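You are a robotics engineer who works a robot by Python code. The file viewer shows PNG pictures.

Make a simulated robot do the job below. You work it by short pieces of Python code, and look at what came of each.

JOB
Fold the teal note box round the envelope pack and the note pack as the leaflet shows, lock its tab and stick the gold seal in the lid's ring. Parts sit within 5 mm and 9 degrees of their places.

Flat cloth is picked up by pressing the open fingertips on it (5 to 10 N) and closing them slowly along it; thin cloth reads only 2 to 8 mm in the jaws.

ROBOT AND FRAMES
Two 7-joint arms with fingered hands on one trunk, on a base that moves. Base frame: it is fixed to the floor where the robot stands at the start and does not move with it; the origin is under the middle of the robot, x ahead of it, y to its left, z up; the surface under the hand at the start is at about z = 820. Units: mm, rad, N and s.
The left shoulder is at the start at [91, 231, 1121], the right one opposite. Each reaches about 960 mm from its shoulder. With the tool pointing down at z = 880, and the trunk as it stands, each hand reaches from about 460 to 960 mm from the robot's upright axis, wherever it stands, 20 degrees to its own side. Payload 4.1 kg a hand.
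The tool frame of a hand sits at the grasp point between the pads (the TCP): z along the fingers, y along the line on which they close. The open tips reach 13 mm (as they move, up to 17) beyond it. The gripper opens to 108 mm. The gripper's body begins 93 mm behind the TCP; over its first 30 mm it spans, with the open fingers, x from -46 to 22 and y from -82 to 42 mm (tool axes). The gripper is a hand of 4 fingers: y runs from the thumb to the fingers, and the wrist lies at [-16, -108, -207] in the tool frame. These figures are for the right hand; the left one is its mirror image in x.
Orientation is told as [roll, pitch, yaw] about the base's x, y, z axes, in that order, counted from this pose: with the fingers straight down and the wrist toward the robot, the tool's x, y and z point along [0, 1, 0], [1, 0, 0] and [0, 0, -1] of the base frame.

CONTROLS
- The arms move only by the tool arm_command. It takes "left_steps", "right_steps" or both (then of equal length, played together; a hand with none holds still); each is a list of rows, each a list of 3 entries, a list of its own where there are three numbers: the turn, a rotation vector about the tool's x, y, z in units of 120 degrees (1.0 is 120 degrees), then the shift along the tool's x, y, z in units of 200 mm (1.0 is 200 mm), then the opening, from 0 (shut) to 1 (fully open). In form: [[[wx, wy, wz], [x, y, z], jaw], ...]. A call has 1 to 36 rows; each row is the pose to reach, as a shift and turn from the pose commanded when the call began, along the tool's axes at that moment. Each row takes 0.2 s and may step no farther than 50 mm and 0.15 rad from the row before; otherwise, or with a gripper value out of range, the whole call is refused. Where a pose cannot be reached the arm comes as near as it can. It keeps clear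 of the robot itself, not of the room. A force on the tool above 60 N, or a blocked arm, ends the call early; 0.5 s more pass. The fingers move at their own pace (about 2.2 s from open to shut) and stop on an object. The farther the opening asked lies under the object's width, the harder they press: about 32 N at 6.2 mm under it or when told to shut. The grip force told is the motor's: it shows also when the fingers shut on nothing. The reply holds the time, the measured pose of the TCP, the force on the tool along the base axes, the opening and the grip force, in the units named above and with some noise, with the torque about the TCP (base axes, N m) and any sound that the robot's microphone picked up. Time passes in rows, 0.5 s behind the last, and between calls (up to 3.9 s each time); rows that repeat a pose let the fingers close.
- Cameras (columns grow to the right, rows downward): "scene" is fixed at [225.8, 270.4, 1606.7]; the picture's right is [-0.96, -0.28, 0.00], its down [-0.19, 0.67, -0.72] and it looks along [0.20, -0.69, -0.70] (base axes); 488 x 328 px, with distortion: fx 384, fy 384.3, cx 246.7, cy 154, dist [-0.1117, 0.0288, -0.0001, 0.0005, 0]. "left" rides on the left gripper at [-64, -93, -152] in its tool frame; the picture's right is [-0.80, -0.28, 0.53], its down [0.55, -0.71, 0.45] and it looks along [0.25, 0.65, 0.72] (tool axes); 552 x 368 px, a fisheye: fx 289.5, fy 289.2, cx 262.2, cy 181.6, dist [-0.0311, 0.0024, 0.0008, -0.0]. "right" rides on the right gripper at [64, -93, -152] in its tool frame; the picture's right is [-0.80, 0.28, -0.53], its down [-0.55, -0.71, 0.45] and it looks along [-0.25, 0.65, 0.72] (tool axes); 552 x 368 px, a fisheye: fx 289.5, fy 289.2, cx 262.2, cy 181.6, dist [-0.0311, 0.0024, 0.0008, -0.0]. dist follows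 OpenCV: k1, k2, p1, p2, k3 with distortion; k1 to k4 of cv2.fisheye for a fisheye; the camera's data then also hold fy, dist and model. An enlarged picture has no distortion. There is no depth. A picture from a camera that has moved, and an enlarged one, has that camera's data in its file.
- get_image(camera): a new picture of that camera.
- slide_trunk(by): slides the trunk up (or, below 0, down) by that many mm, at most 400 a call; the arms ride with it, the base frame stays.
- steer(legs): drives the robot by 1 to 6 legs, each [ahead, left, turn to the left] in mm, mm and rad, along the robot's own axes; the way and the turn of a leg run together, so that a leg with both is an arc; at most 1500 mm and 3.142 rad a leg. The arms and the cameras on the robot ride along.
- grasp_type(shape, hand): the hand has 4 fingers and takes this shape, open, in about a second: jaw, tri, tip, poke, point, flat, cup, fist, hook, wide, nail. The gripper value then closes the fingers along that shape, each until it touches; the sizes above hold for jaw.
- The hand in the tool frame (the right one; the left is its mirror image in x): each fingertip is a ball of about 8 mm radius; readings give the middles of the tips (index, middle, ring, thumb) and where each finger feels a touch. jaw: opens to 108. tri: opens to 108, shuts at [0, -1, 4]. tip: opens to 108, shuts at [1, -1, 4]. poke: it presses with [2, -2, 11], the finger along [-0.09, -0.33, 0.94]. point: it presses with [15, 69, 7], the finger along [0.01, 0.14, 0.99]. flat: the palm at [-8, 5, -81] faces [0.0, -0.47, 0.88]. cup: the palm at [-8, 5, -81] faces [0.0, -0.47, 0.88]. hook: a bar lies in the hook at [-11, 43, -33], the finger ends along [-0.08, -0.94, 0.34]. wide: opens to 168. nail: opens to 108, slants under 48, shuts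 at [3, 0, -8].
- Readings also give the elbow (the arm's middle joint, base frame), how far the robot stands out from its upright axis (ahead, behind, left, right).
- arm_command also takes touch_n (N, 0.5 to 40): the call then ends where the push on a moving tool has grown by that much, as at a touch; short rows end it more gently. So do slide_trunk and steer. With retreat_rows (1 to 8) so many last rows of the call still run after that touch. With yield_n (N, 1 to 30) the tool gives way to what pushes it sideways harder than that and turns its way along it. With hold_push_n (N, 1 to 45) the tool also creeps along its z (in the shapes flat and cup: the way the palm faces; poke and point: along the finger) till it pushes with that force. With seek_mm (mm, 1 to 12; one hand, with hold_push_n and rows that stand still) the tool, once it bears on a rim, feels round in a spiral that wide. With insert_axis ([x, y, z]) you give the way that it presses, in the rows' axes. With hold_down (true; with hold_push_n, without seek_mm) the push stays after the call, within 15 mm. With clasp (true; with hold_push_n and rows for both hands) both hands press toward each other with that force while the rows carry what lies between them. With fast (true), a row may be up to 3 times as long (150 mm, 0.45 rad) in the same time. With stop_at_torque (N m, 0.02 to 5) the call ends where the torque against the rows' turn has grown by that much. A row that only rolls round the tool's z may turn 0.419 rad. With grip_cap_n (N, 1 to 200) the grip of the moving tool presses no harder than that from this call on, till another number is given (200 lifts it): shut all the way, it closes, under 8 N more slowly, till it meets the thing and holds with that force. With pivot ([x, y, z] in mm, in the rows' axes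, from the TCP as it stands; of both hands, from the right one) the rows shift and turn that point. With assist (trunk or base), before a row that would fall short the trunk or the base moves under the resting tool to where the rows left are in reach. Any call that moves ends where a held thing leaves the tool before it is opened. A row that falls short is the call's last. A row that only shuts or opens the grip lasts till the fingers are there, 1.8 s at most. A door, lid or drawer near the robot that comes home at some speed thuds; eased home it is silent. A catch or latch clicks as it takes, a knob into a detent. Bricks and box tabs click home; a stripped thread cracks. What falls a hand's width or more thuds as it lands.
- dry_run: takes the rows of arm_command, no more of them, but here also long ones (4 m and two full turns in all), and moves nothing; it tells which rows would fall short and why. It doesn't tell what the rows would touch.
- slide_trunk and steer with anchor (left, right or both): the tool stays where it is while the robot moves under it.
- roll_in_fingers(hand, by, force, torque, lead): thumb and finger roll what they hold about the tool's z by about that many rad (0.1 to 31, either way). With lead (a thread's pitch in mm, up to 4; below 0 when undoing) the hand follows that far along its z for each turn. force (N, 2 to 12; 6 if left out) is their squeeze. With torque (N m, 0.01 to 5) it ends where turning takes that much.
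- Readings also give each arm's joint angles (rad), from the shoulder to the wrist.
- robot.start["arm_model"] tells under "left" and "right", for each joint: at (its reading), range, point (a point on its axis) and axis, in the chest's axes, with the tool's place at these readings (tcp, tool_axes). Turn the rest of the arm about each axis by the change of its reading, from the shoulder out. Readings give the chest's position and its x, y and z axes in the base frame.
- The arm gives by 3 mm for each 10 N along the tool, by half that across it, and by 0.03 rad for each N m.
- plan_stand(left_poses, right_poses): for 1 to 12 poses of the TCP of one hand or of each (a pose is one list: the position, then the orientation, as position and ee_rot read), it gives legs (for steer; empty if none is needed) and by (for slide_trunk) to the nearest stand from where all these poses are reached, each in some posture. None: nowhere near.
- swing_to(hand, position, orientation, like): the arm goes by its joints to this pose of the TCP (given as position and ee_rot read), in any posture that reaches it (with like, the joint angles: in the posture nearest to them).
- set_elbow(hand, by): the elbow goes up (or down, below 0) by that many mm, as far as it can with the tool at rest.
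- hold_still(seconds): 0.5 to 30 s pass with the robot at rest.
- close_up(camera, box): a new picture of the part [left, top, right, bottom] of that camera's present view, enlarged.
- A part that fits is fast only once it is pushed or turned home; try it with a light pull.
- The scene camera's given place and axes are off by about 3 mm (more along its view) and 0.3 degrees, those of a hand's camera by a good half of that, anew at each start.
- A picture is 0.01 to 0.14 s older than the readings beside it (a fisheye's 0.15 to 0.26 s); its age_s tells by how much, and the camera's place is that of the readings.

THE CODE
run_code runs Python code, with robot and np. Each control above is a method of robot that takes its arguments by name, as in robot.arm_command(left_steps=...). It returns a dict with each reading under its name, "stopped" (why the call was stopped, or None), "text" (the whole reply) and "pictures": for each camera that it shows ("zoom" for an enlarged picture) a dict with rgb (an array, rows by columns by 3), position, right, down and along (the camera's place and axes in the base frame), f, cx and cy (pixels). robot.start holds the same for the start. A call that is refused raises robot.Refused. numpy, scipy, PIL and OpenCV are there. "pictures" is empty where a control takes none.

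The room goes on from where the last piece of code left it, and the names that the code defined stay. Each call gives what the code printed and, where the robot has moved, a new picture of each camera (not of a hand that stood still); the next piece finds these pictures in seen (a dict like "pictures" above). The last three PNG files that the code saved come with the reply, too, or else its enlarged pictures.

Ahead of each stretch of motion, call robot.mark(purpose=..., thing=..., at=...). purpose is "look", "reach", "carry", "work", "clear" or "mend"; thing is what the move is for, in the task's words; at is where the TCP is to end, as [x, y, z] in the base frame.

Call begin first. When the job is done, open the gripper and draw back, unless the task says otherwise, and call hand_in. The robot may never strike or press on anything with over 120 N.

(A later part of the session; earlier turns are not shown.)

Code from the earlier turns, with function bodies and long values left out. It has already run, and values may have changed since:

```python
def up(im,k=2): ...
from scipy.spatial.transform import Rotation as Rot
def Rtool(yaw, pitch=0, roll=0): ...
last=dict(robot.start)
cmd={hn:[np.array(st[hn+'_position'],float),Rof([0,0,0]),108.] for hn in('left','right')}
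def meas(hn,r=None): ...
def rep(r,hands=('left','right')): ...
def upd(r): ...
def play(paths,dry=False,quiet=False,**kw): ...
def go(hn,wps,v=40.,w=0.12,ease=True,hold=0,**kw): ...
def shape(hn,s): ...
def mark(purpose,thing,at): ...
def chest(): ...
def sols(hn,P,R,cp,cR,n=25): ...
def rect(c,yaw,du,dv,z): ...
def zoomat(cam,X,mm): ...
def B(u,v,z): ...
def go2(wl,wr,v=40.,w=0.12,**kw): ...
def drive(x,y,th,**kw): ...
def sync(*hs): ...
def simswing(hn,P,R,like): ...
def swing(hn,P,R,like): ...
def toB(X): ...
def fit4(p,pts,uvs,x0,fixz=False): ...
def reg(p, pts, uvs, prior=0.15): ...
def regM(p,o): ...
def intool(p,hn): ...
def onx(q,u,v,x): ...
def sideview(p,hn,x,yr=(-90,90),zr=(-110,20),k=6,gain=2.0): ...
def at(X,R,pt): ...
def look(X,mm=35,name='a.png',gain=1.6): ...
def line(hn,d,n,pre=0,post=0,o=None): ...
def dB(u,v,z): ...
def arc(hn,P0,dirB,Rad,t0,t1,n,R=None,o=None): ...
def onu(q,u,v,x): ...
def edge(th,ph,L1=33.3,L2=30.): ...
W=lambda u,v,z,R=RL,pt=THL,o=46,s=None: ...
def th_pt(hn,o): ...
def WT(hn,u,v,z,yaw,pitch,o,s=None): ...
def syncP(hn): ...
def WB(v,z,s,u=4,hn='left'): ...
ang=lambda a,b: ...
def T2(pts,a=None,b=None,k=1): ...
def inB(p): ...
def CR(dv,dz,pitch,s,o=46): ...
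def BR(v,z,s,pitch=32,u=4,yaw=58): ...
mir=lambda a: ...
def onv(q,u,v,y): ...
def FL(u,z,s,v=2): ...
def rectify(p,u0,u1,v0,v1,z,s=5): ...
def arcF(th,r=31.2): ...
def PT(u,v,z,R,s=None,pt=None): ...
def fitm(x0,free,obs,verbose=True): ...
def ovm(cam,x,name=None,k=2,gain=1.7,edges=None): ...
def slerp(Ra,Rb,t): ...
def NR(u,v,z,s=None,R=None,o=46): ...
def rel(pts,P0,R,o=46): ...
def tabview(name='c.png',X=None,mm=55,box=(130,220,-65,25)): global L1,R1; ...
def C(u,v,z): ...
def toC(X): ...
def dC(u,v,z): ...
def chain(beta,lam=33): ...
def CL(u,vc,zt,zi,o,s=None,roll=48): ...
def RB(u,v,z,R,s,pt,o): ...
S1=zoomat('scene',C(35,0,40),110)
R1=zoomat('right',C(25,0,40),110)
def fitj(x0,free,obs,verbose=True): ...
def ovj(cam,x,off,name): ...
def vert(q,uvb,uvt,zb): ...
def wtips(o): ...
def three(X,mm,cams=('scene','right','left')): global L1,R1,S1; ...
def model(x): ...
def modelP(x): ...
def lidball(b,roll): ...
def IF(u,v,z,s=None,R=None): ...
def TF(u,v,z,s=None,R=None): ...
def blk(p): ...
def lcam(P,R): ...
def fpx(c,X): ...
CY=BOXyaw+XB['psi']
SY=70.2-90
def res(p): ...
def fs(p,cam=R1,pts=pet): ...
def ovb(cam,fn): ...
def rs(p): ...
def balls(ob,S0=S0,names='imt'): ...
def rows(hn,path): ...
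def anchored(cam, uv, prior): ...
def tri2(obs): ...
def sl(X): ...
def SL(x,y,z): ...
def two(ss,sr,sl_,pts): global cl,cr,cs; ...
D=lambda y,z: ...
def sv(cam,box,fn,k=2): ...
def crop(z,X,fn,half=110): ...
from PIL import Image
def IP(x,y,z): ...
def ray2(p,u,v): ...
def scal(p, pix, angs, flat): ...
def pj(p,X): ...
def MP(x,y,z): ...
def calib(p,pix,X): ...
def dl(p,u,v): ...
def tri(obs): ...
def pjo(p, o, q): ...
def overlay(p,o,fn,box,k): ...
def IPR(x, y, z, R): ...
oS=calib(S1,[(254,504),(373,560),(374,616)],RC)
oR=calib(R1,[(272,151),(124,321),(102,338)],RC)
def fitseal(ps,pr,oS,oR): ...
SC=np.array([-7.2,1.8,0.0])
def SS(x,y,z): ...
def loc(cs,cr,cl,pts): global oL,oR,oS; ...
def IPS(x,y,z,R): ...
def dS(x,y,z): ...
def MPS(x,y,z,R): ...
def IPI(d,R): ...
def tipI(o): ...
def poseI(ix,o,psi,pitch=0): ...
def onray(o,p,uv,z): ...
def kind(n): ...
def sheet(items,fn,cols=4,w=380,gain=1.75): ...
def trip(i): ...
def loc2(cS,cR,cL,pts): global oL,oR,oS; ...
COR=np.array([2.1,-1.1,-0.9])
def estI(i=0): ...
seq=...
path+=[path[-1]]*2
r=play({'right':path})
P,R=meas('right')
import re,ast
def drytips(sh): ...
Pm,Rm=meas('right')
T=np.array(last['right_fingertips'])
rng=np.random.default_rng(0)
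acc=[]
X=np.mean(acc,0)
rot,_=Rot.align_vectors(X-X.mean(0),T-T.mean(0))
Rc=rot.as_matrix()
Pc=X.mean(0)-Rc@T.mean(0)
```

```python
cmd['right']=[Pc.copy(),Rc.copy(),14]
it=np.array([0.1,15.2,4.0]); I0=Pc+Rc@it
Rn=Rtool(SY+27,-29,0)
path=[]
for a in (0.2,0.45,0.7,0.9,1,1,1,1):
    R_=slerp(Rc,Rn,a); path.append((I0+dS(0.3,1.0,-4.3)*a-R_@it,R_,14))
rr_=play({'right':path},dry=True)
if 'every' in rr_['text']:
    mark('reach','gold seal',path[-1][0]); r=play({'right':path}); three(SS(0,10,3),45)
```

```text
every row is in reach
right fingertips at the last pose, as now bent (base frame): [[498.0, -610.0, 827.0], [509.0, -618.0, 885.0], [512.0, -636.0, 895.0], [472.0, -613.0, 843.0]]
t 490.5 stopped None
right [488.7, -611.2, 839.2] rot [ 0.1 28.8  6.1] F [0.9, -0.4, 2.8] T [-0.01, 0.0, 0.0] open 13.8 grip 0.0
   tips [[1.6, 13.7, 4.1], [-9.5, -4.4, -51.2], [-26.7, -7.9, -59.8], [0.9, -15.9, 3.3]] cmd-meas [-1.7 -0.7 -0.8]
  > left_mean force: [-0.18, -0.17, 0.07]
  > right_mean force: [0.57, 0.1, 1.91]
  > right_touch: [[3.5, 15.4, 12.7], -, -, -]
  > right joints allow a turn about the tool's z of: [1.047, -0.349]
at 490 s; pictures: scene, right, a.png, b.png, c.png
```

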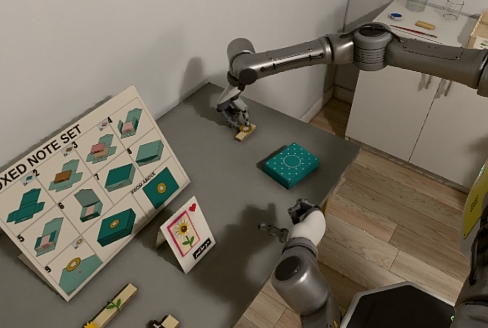

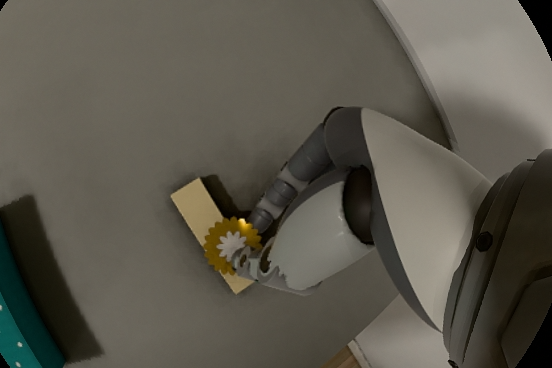

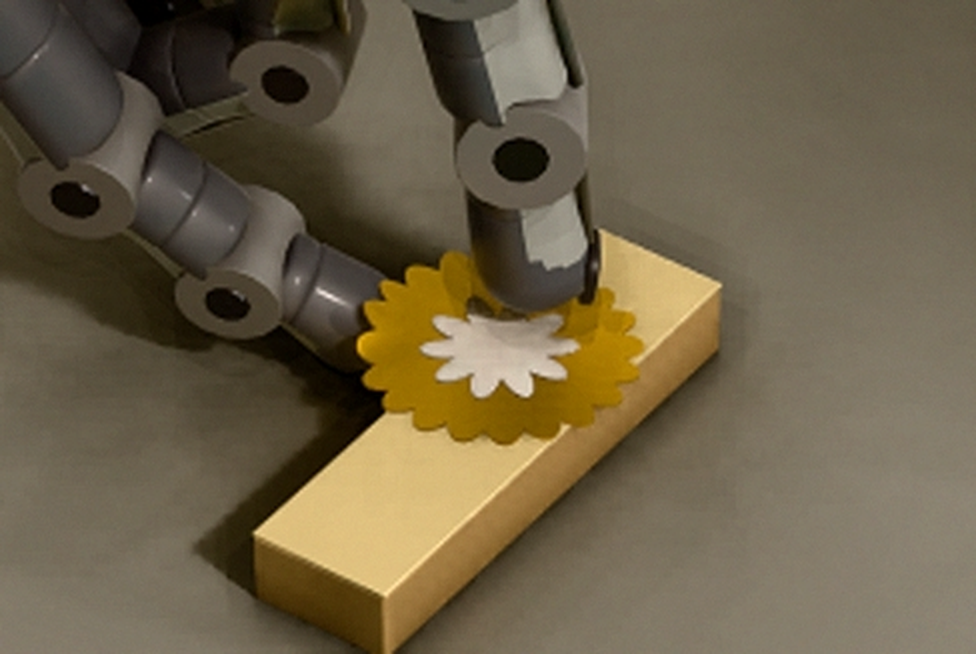

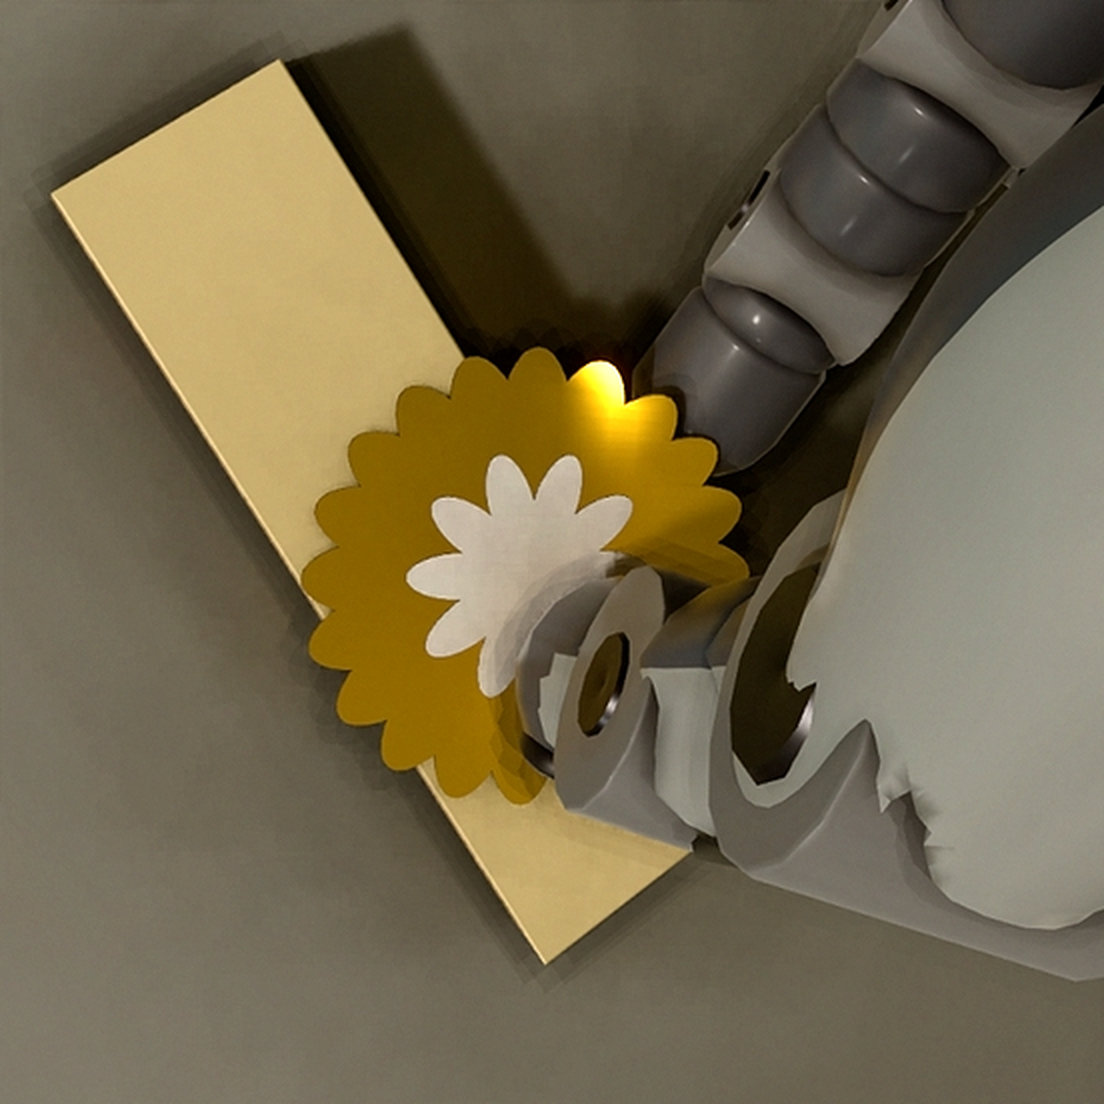

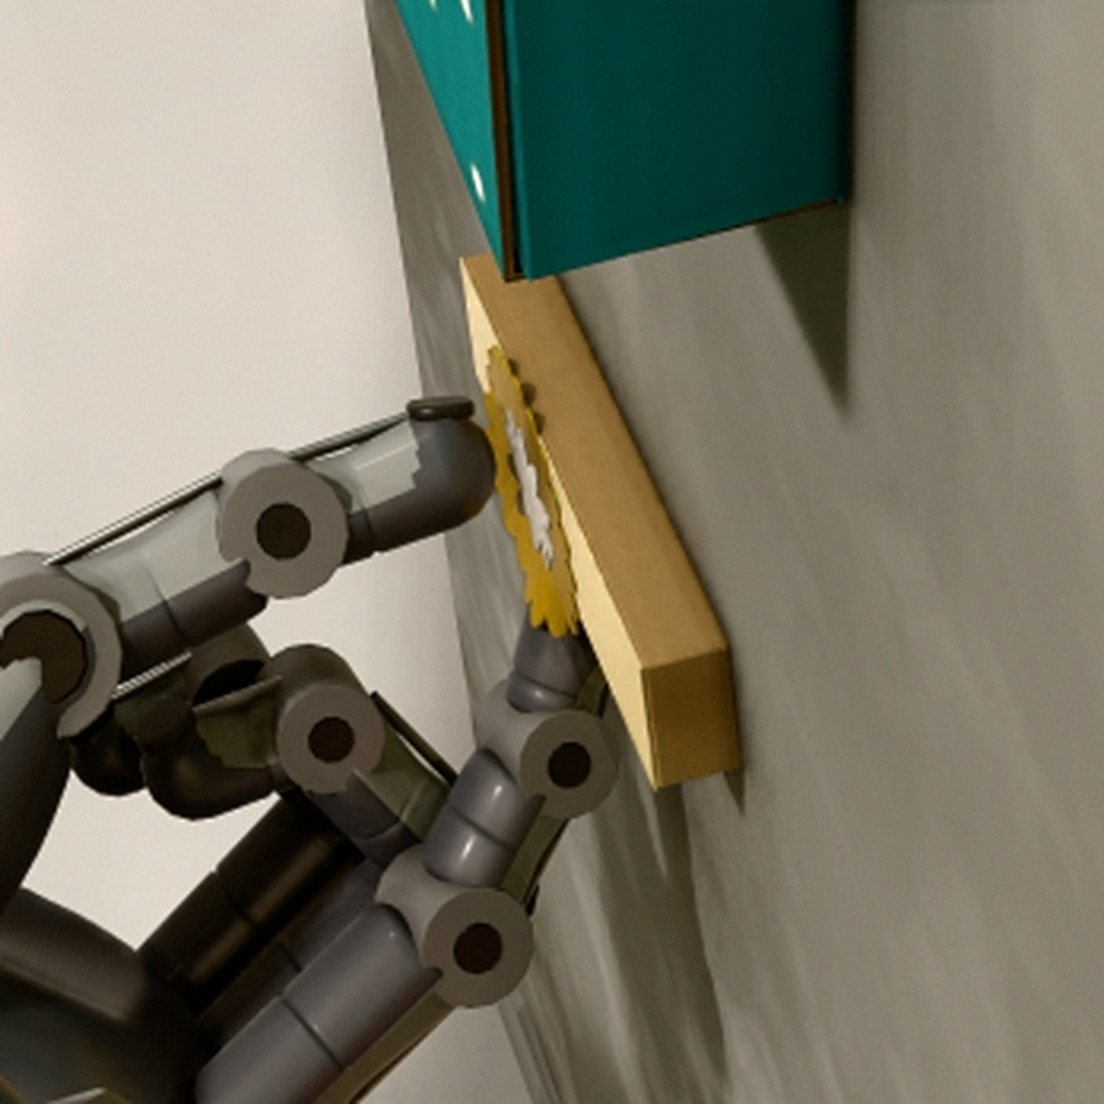

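```python
o=loc2({'ft':(254,534),'nt':(385,597),'wnt':(721,284),'wft':(593,226)},{'ft':(279,59),'nt':(51,193),'wnt':(545,965)},{'ft':(656,789),'nt':(640,668),'nb':(726,646)},
 {'index':((357,325),(712,398),(560,630)),'thumb':((532,257),(595,670),(442,470)),'c':((499,349),(534,574),(529,488))})
c0=o['c'].copy(); c0[2]=0
for k,(a,b) in {'p1':((420,349),(571,455)),'p2':((433,318),(631,496)),'p3':((437,381),(500,455)),'p4':((480,398),(434,498)),'p5':((530,397),(407,577)),'tE':((384,407),(471,356)),'tA':((362,378),(541,347)),'tB':((357,343),(608,361)),'tC':((363,305),(672,397)),'tC2':((382,282),(716,447)),'tD':((414,266),(741,505)),'tD2':((453,252),(748,580))}.items():
    X_,e=tri([(oS,dl(S1,*a)),(oR,dl(R1,*b))]); v=X_-SC-c0; print(k,np.round(v,1),'az',round(np.degrees(np.arctan2(v[1],v[0]))),'r',round(np.hypot(*v[:2]),1),'err',round(e,2))
```

```text
index seal [ 1.6 25.8 -1.7] err 1.68
thumb seal [-9.9  3.6 10.6] err 0.68
c seal [-3.   4.2 -0.3] err 0.28
 fk [-0.5 28.7 -3. ]
 fk [-12.3   6.   12. ]
p1 [7.1 8.3 0.3] az 49 r 10.9 err 0.03
p2 [ 0.9 10.8  0.3] az 85 r 10.8 err 0.12
p3 [10.5  3.  -0.6] az 16 r 10.9 err 0.04
p4 [10.5 -3.9 -0.1] az -21 r 11.2 err 0.3
p5 [ 6.1 -9.3 -0.4] az -57 r 11.1 err 0.23
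tE [19.3  5.4 -0.2] az 16 r 20.1 err 0.06
tA [16.7 11.   0.3] az 33 r 20.0 err 0.11
tB [12.6 15.1  1.7] az 50 r 19.6 err 0.02
tC [ 7.1 18.   3.3] az 69 r 19.4 err 0.03
tC2 [ 0.9 19.3  2.6] az 87 r 19.3 err 0.06
tD [-5.2 18.6  1.6] az 106 r 19.3 err 0.16
tD2 [-11.1  15.9   1.5] az 125 r 19.4 err 0.11
at 490 s; pictures: none, as the robot has not moved
```

```python
P0,R0_,_=cmd['right']
ds=[(-0.1,-0.5,1.2),(-0.3,-2.0,1.7),(-0.5,-3.5,2.2),(-0.6,-4.3,3.3),(-0.6,-4.5,4.5)]
path=[(P0+dS(*d),R0_,14) for d in ds]; path+=[path[-1]]*2
mark('reach','gold seal',path[-1][0]); r=play({'right':path}); three(SS(0,10,3),45)
```

```text
t 491.9 stopped None
right [483.5, -611.1, 842.3] rot [ 0.1 28.8  6.1] F [0.5, -0.2, -0.1] T [0.03, -0.04, 0.01] open 15.2 grip 0.1
   tips [[1.3, 15.5, 4.4], [-9.5, -4.4, -51.2], [-26.7, -7.9, -59.8], [0.9, -15.9, 3.3]] cmd-meas [-0.9  0.2  0.6]
  > left_mean force: [0.03, 0.15, -0.18]
  > right_mean force: [-0.45, -0.09, -0.47]
  > right joints allow a turn about the tool's z of: [1.047, -0.349]
at 492 s; pictures: scene, right, a.png, b.png, c.png
```

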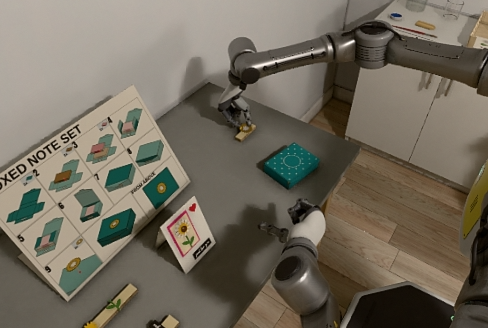

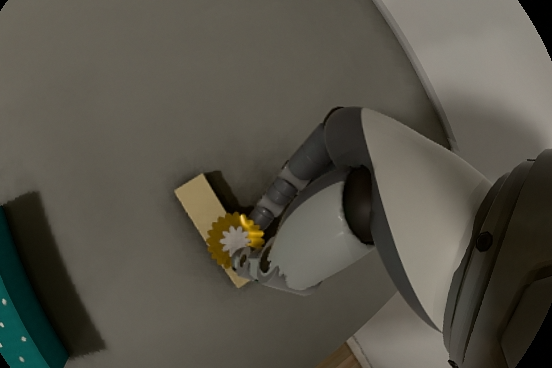

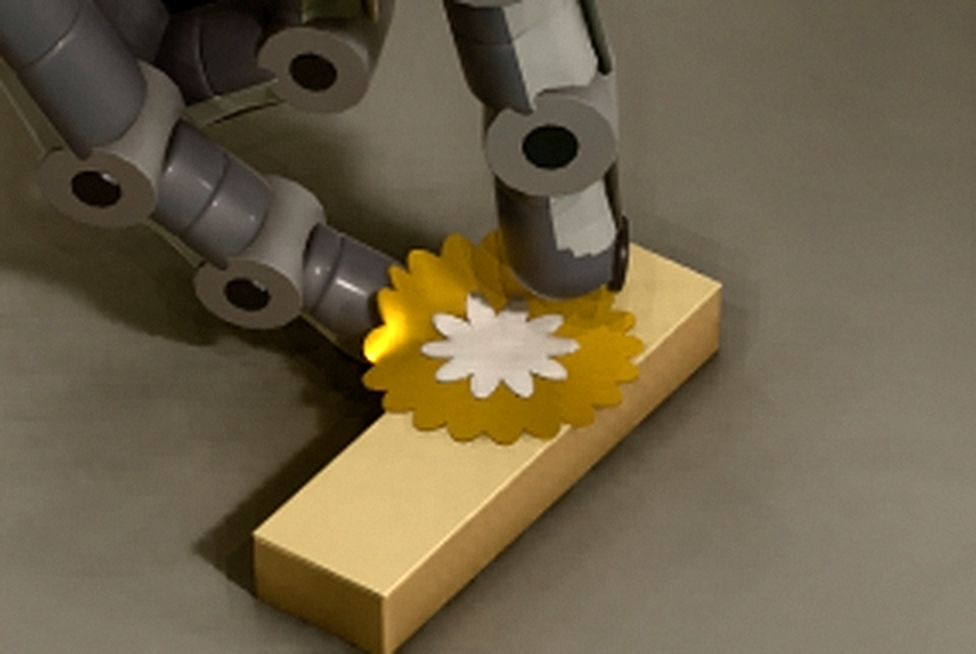

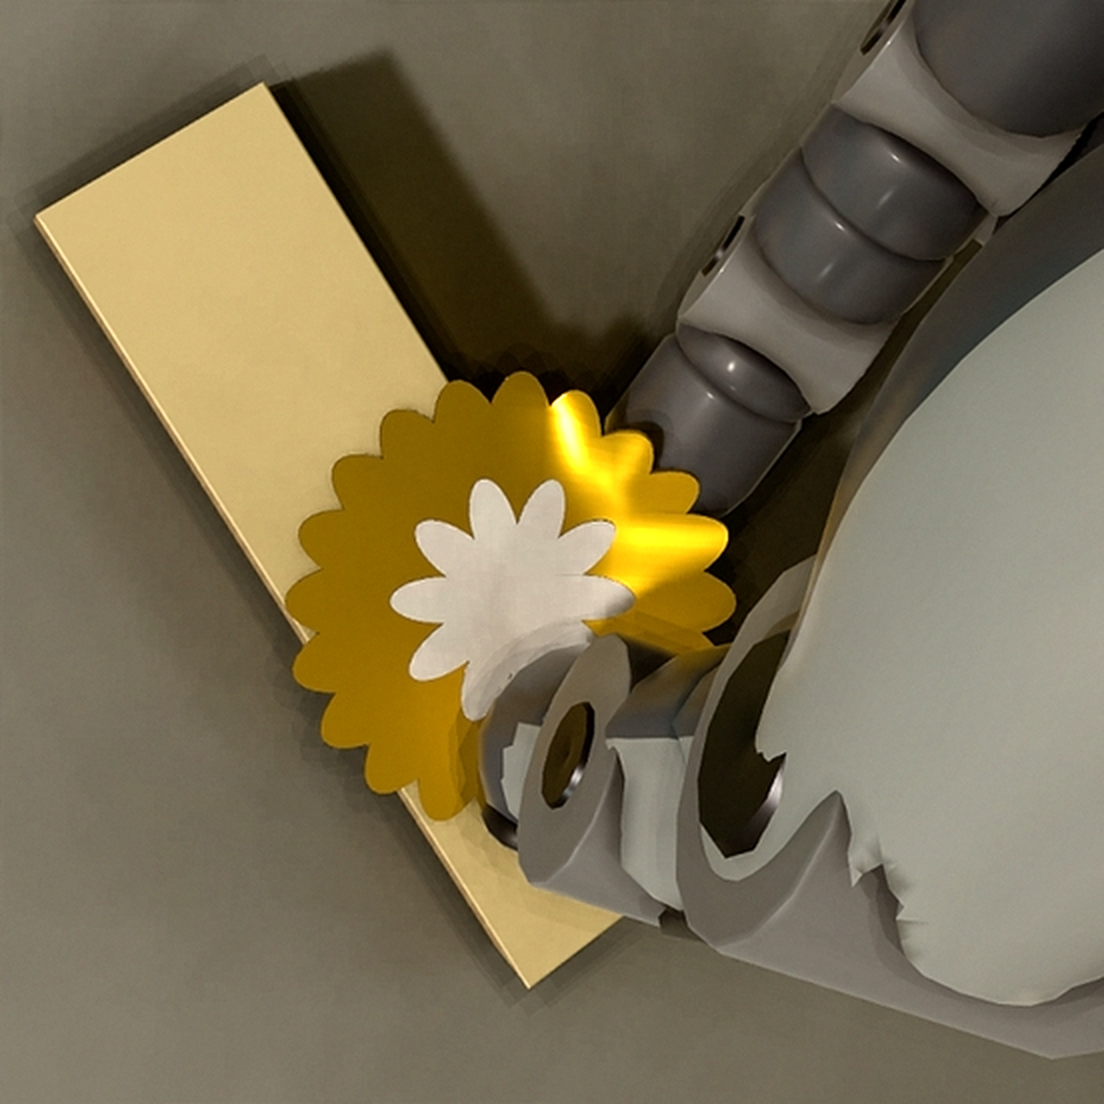

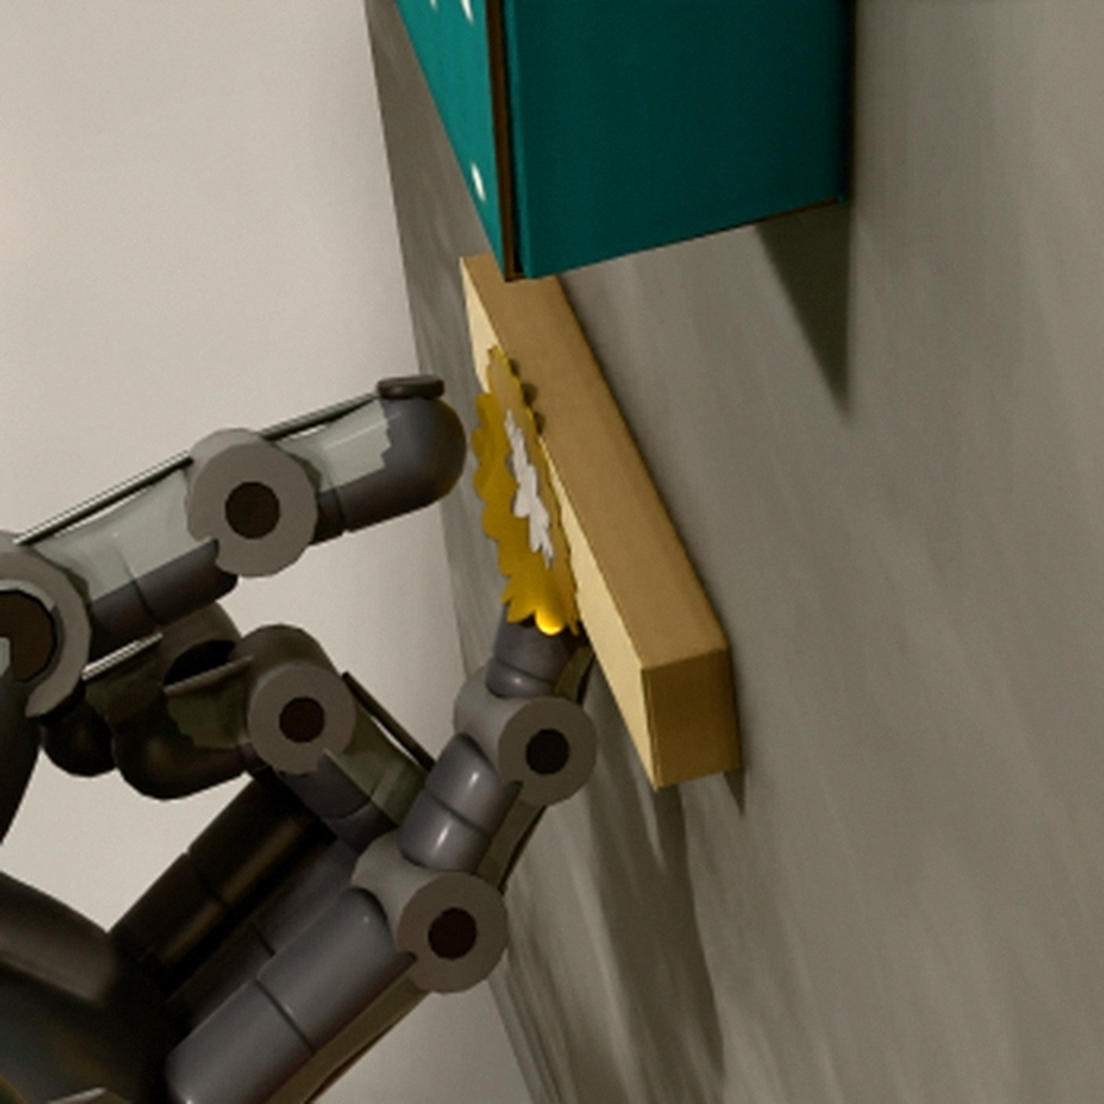

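```python
o=loc2({'ft':(254,534),'nt':(385,597),'wnt':(721,284),'wft':(593,226)},{'ft':(263,82),'nt':(34,216),'wnt':(529,989)},{'ft':(656,789),'nt':(640,668),'nb':(726,646)},
 {'index':((378,302),(688,445),(540,605)),'thumb':((560,245),(560,745),(412,450)),'c':((499,349),(514,600),(529,488))})
c0=o['c'].copy(); c0[2]=0
for k,(a,b) in {'tA':((362,378),(523,371)),'tB':((364,345),(578,390)),'tC':((378,292),(648,436)),'tC2':((392,267),(697,482)),'tD':((415,250),(727,535)),'tD2':((455,234),(736,606))}.items():
    X_,e=tri([(oS,dl(S1,*a)),(oR,dl(R1,*b))]); v=X_-SC-c0; print(k,np.round(v,1),'az',round(np.degrees(np.arctan2(v[1],v[0]))),'r',round(np.hypot(*v[:2]),1),'err',round(e,2))
```

```text
index seal [-0.3 23.5  0.8] err 0.78
thumb seal [-11.2  -0.3  14.1] err 0.49
c seal [-2.9  4.  -0.2] err 0.21
 fk [-1.8 25.2 -1. ]
 fk [-13.9   1.1  15.1]
tA [16.7 11.1  0.5] az 34 r 20.1 err 0.12
tB [12.9 13.8  2.3] az 47 r 18.9 err 0.1
tC [ 6.9 16.   6.7] az 67 r 17.4 err 0.25
tC2 [ 1.  17.8  6.2] az 87 r 17.9 err 0.15
tD [-4.7 18.   5.4] az 105 r 18.6 err 0.08
tD2 [-10.3  15.3   5.7] az 124 r 18.4 err 0.14
at 492 s; pictures: none, as the robot has not moved
```

```python
P0,R0_,_=cmd['right']
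sh=np.array([2.9,-1.8,2.7]); cv=np.array([0.397,0.779,-0.485]); ex=np.array([0.3,0.8,-0.6])
seq=[(np.array([0.8,-0.5,1.6]),14),(sh,14),(sh+cv*1.9+ex*0.5,10.5),(sh+cv*3.8+ex,7),(sh+cv*5.7+ex,3.5),(sh+cv*8.2+ex,0),(sh+cv*9.5+ex,0),(sh+cv*9.5+ex,0),(sh+cv*9.5+ex,0),(sh+cv*9.5+ex,0)]
path=[(P0+dS(*d),R0_,o_) for d,o_ in seq]
rr_=play({'right':path},dry=True)
if 'every' in rr_['text']:
    mark('reach','gold seal',path[-1][0]); r=play({'right':path},grip_cap_n=10); three(SS(0,10,3),45)
```

```text
every row is in reach
right fingertips at the last pose, as now bent (base frame): [[503.0, -604.0, 830.0], [513.0, -613.0, 887.0], [516.0, -631.0, 897.0], [476.0, -608.0, 846.0]]
t 494.4 stopped None
right [493.3, -605.9, 840.6] rot [ 0.1 28.8  6.1] F [0.4, 0.5, 0.8] T [0.03, 0.0, -0.01] open 5.3 grip 5.1
   tips [[2.0, 8.1, 2.6], [-8.7, -2.6, -61.2], [-27.1, -5.7, -68.8], [1.3, -7.4, 2.5]] cmd-meas [-2.3 -0.6 -0.2]
  > left_mean force: [0.3, 0.26, 0.31]
  > right_mean force: [0.1, 0.0, 0.3]
  > right_touch: [[0.5, 1.5, 1.4], -, -, [0.7, 0.5, 3.8]]
  > right joints allow a turn about the tool's z of: [0.873, -0.349]
at 494 s; pictures: scene, right, a.png, b.png, c.png
```

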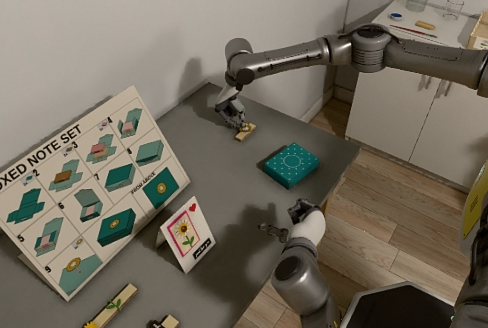

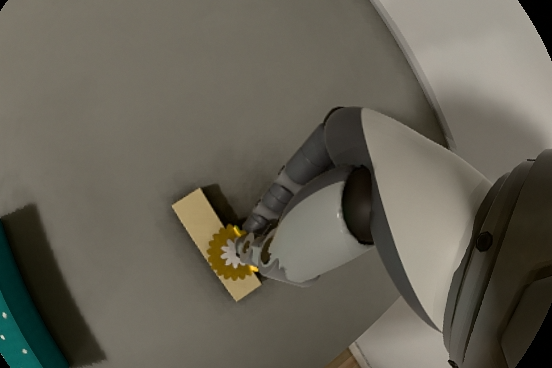

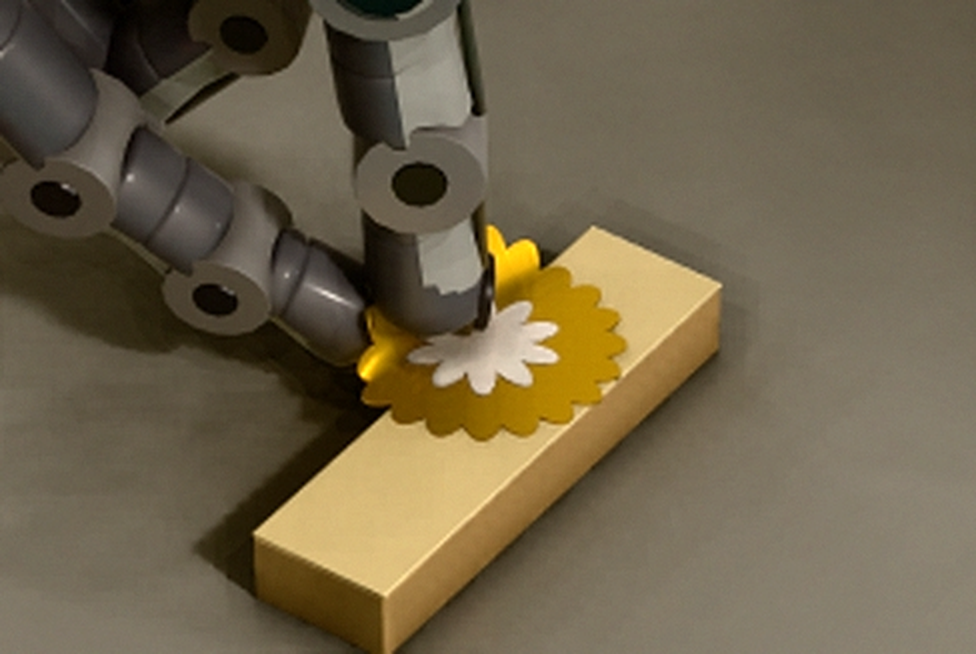

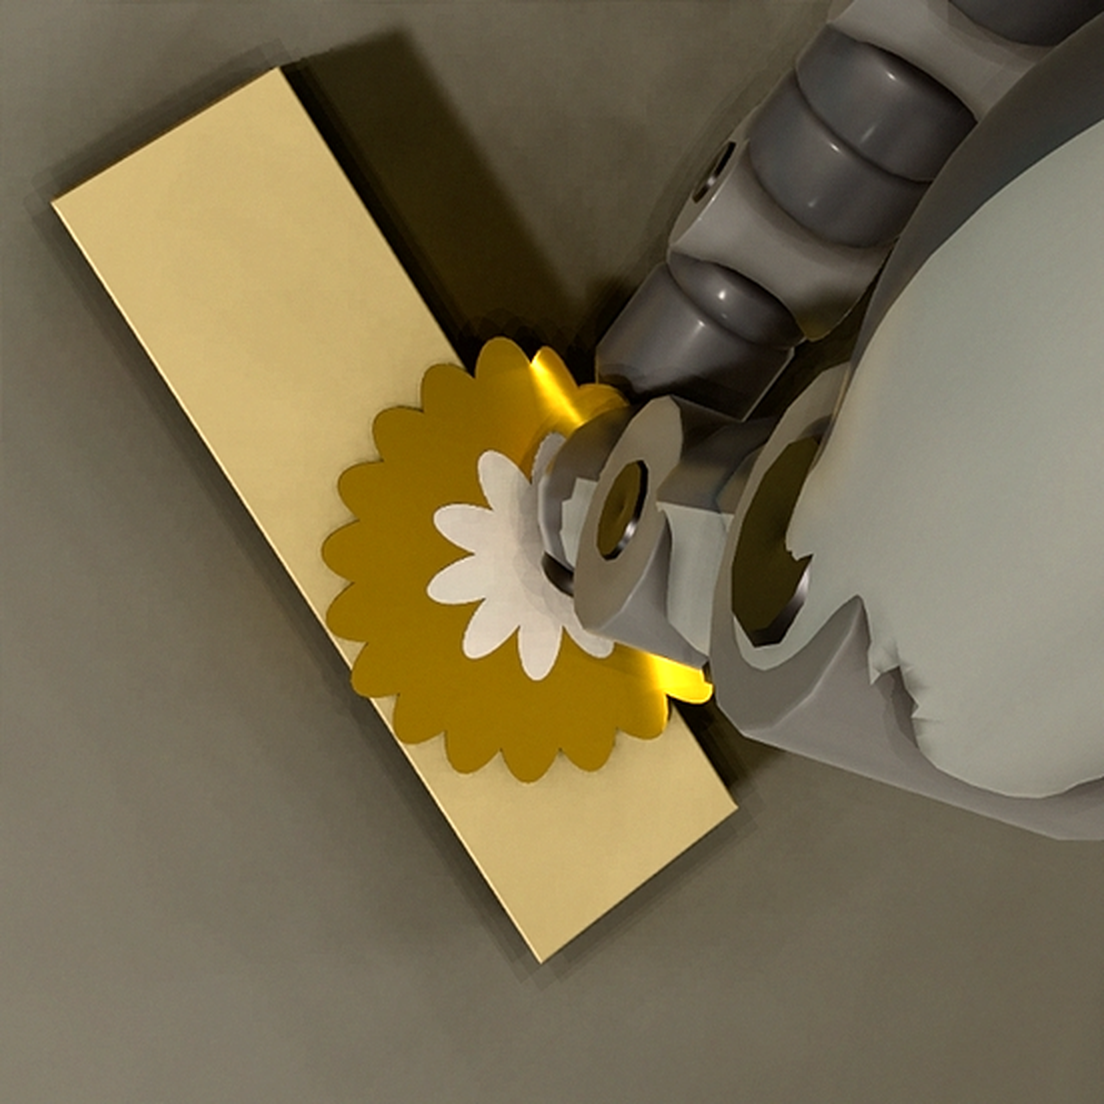

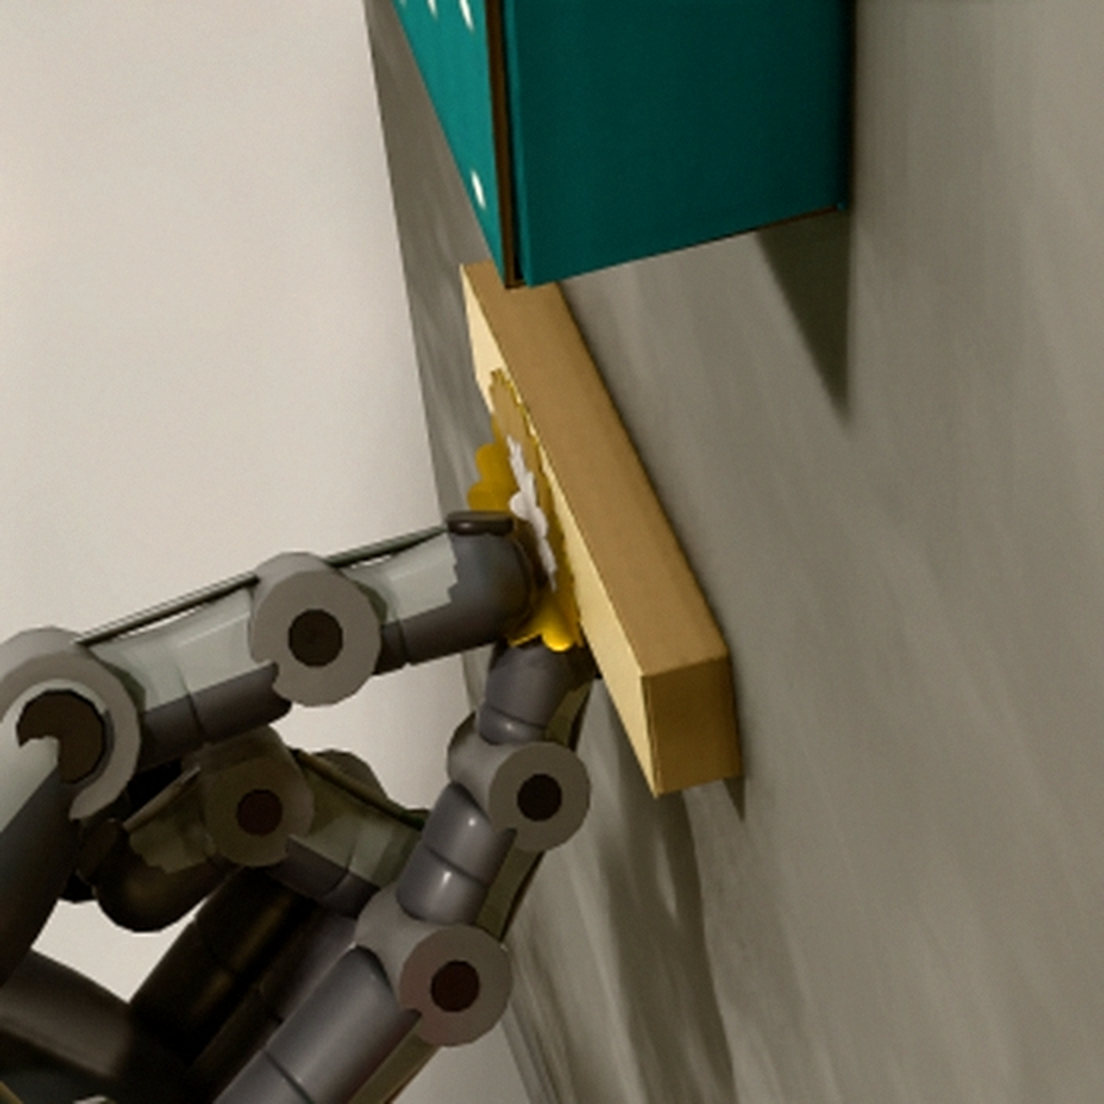

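```python
o=loc2({'ft':(254,534),'nt':(385,597),'wnt':(721,284),'wft':(593,226)},{'ft':(279,66),'nt':(50,203),'wnt':(540,964),'wft':(738,808)},{'ft':(657,797),'nt':(642,676),'nb':(728,654)},
 {'index':((340,312),(668,385),(540,655)),'thumb':((420,283),(615,500),(485,580)),'c':((484,346),(545,562),(530,512))})
c0=o['c'].copy()
P,R=meas('right')
for t in (last['right_touch'][0],last['right_touch'][3]): print('touch',np.round(sl(P+R@np.array(t))-SC+COR-c0,1))
for k,(a,b) in {'p1':((409,358),(484,451)),'p2':((436,386),(433,514)),'p3':((483,394),(428,594)),'p4':((530,385),(469,657)),'p5':((558,358),(540,680)),'tA':((361,398),(496,336)),'tB':((358,364),(545,346)),'tC':((366,312),(620,390)),'tE':((395,420),(429,364))}.items():
    X_,e=tri([(oS,dl(S1,*a)),(oR,dl(R1,*b))]); v=X_-SC-c0; print(k,np.round(v,1),'az',round(np.degrees(np.arctan2(v[1],v[0]))),'r',round(np.linalg.norm(v),1),'err',round(e,2))
```

```text
index seal [ 6.  23.7  3.2] err 1.25
thumb seal [ 1.  13.5  8.8] err 1.11
c seal [-2.3  6.   0.2] err 0.48
 fk [ 4.6 27.3  2.4]
 fk [-1.9 15.4 10. ]
touch [ 5.4 16.2  5.6]
touch [ 4.6 14.2  4. ]
p1 [13.6  1.   6.4] az 4 r 15.1 err 1.61
p2 [11.9 -4.   3.1] az -19 r 12.9 err 3.08
p3 [ 5.6 -7.6 -0.6] az -54 r 9.4 err 3.3
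p4 [-3.3 -8.  -5.1] az -112 r 10.0 err 2.33
p5 [-11.2  -4.8  -7.9] az -157 r 14.6 err 0.49
tA [19.1  6.8 -0.1] az 20 r 20.3 err 0.27
tB [16.4  9.5  2.9] az 30 r 19.2 err 0.12
tC [10.3 12.5  6.4] az 50 r 17.5 err 0.17
tE [20.2  0.5 -0. ] az 1 r 20.2 err 0.09
at 494 s; pictures: none, as the robot has not moved
```

```python
P0,R0_,_=cmd['right']; P1=P0+dS(-0.5,-5,8.5)
path=[(P0+(P1-P0)*a,R0_,0) for a in (0.08,0.22,0.4,0.58,0.76,0.92,1,1)]
mark('carry','gold seal',P1); r=play({'right':path}); three(SS(0,8,6),45)
```

```text
t 496.3 stopped None
right [486.7, -606.7, 848.2] rot [ 0.1 28.8  6.1] F [-0.6, -0.2, 0.2] T [0.0, -0.02, -0.03] open 4.9 grip 4.7
   tips [[2.0, 7.1, 3.3], [-8.7, -2.6, -61.2], [-27.1, -5.7, -68.8], [1.3, -7.4, 2.5]] cmd-meas [-0.6  1.4  0.7]
  > right_touch: [[1.1, 1.0, 1.7], -, -, [0.1, 0.0, 2.6]]
  > right joints allow a turn about the tool's z of: [1.047, -0.349]
at 496 s; pictures: scene, right, a.png, b.png, c.png
```

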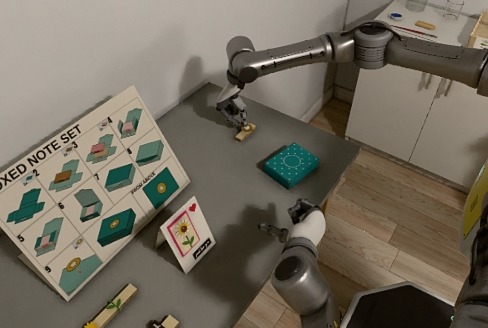

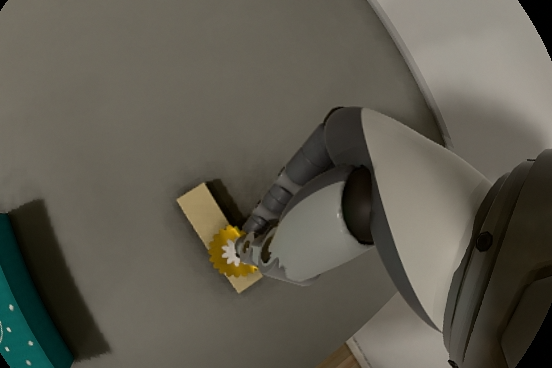

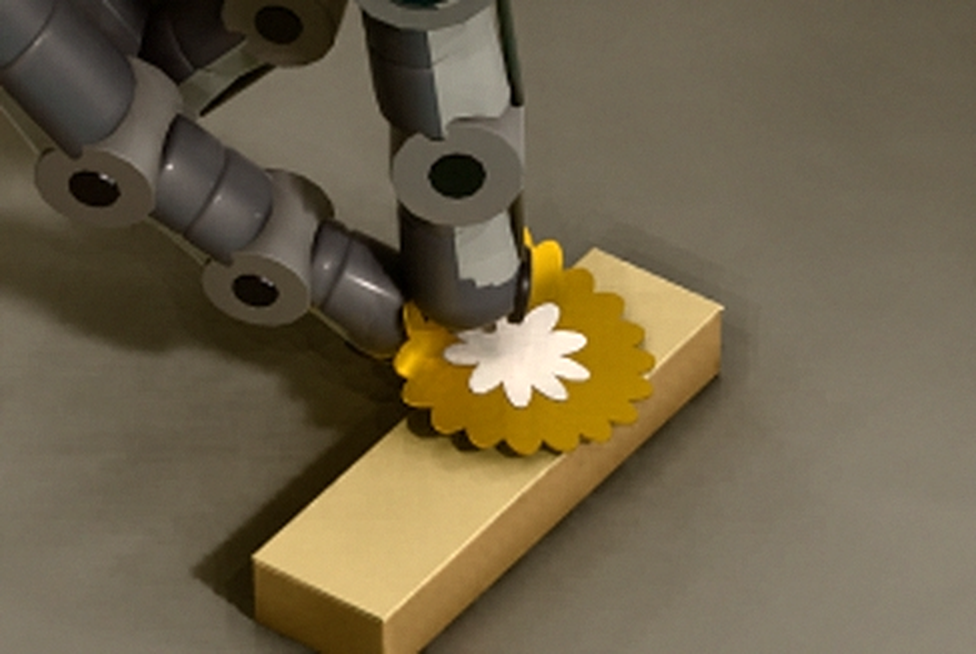

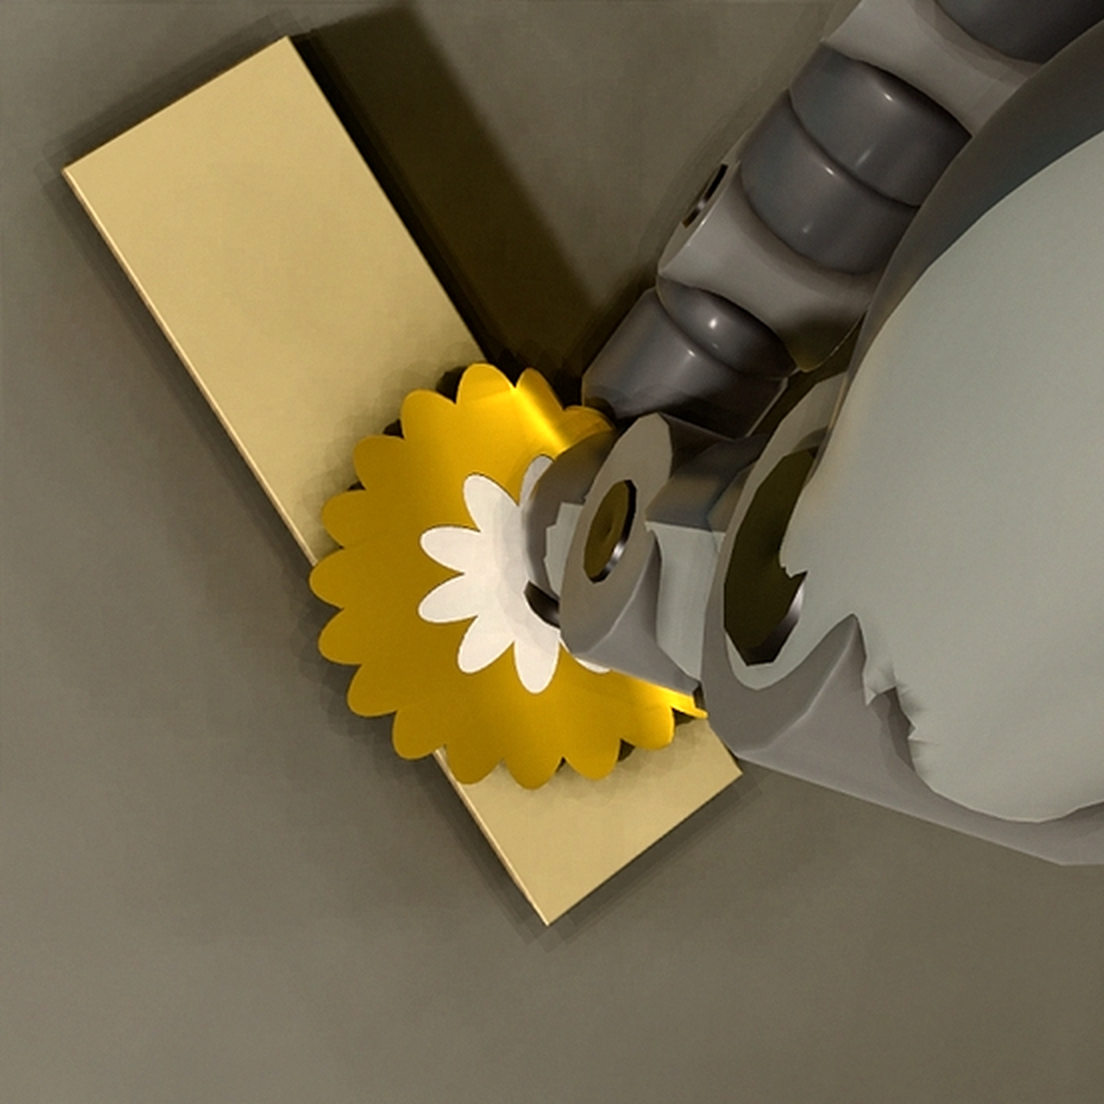

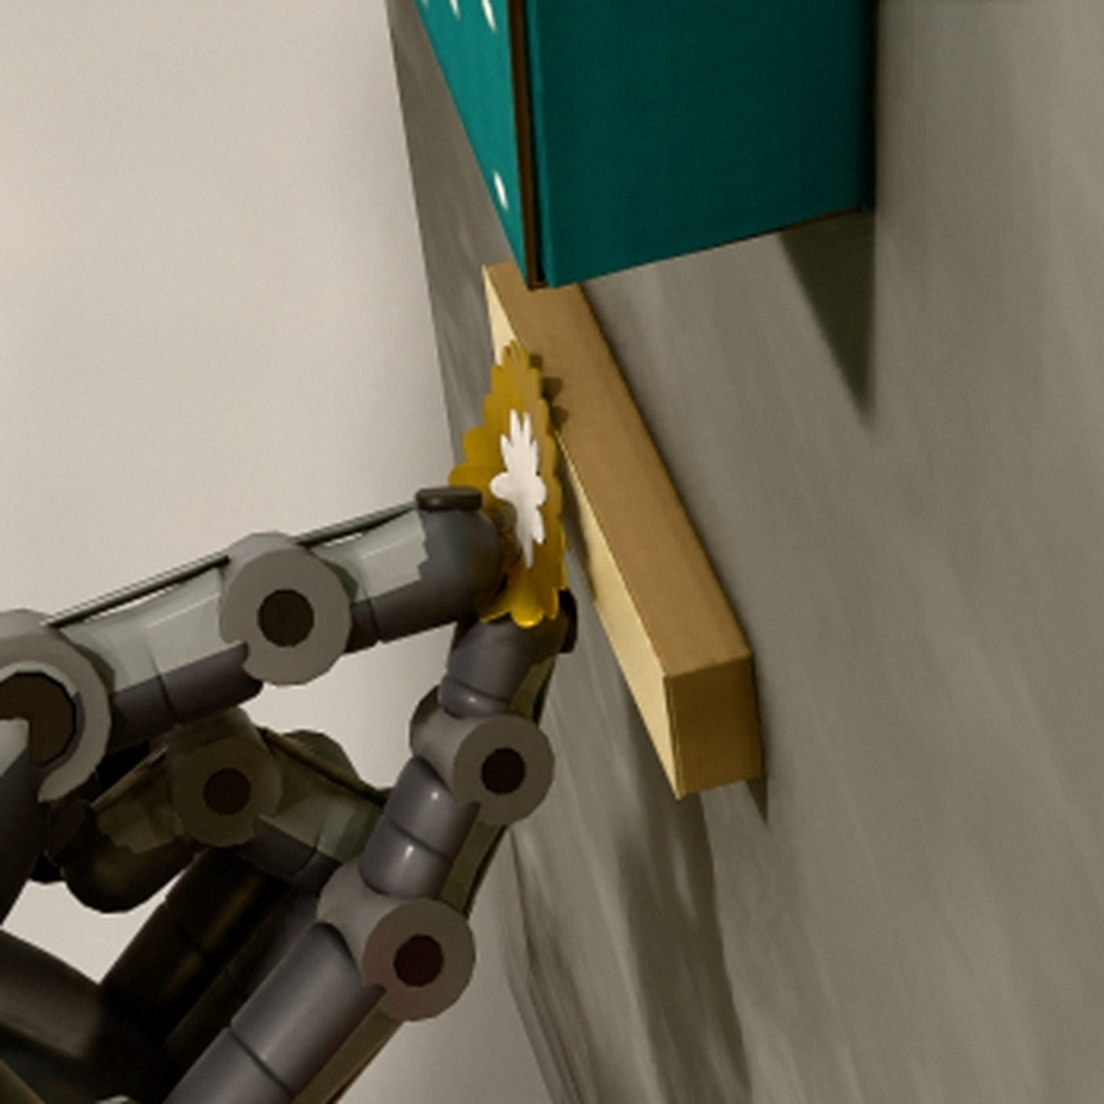

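```python
print(C(0,0,36.3),CY)
z=zoomat('scene',C(0,0,36.3),75); ZB=z; Image.fromarray(up(np.clip(z['rgb']*1.75,0,255).astype(np.uint8),2)).save('a.png'); print(pj(z,C(0,0,36.3)))
z=robot.close_up(camera='scene',box=[120,160,200,215])['pictures']['zoom']; ZL=z; Image.fromarray(up(np.clip(z['rgb']*1.3,0,255).astype(np.uint8),2)).save('b.png')
```

```text
[ 308.7 -480.8  856.3] -30.688302404383435
[485.3 326.6]
at 496 s; pictures: a.png, b.png
```

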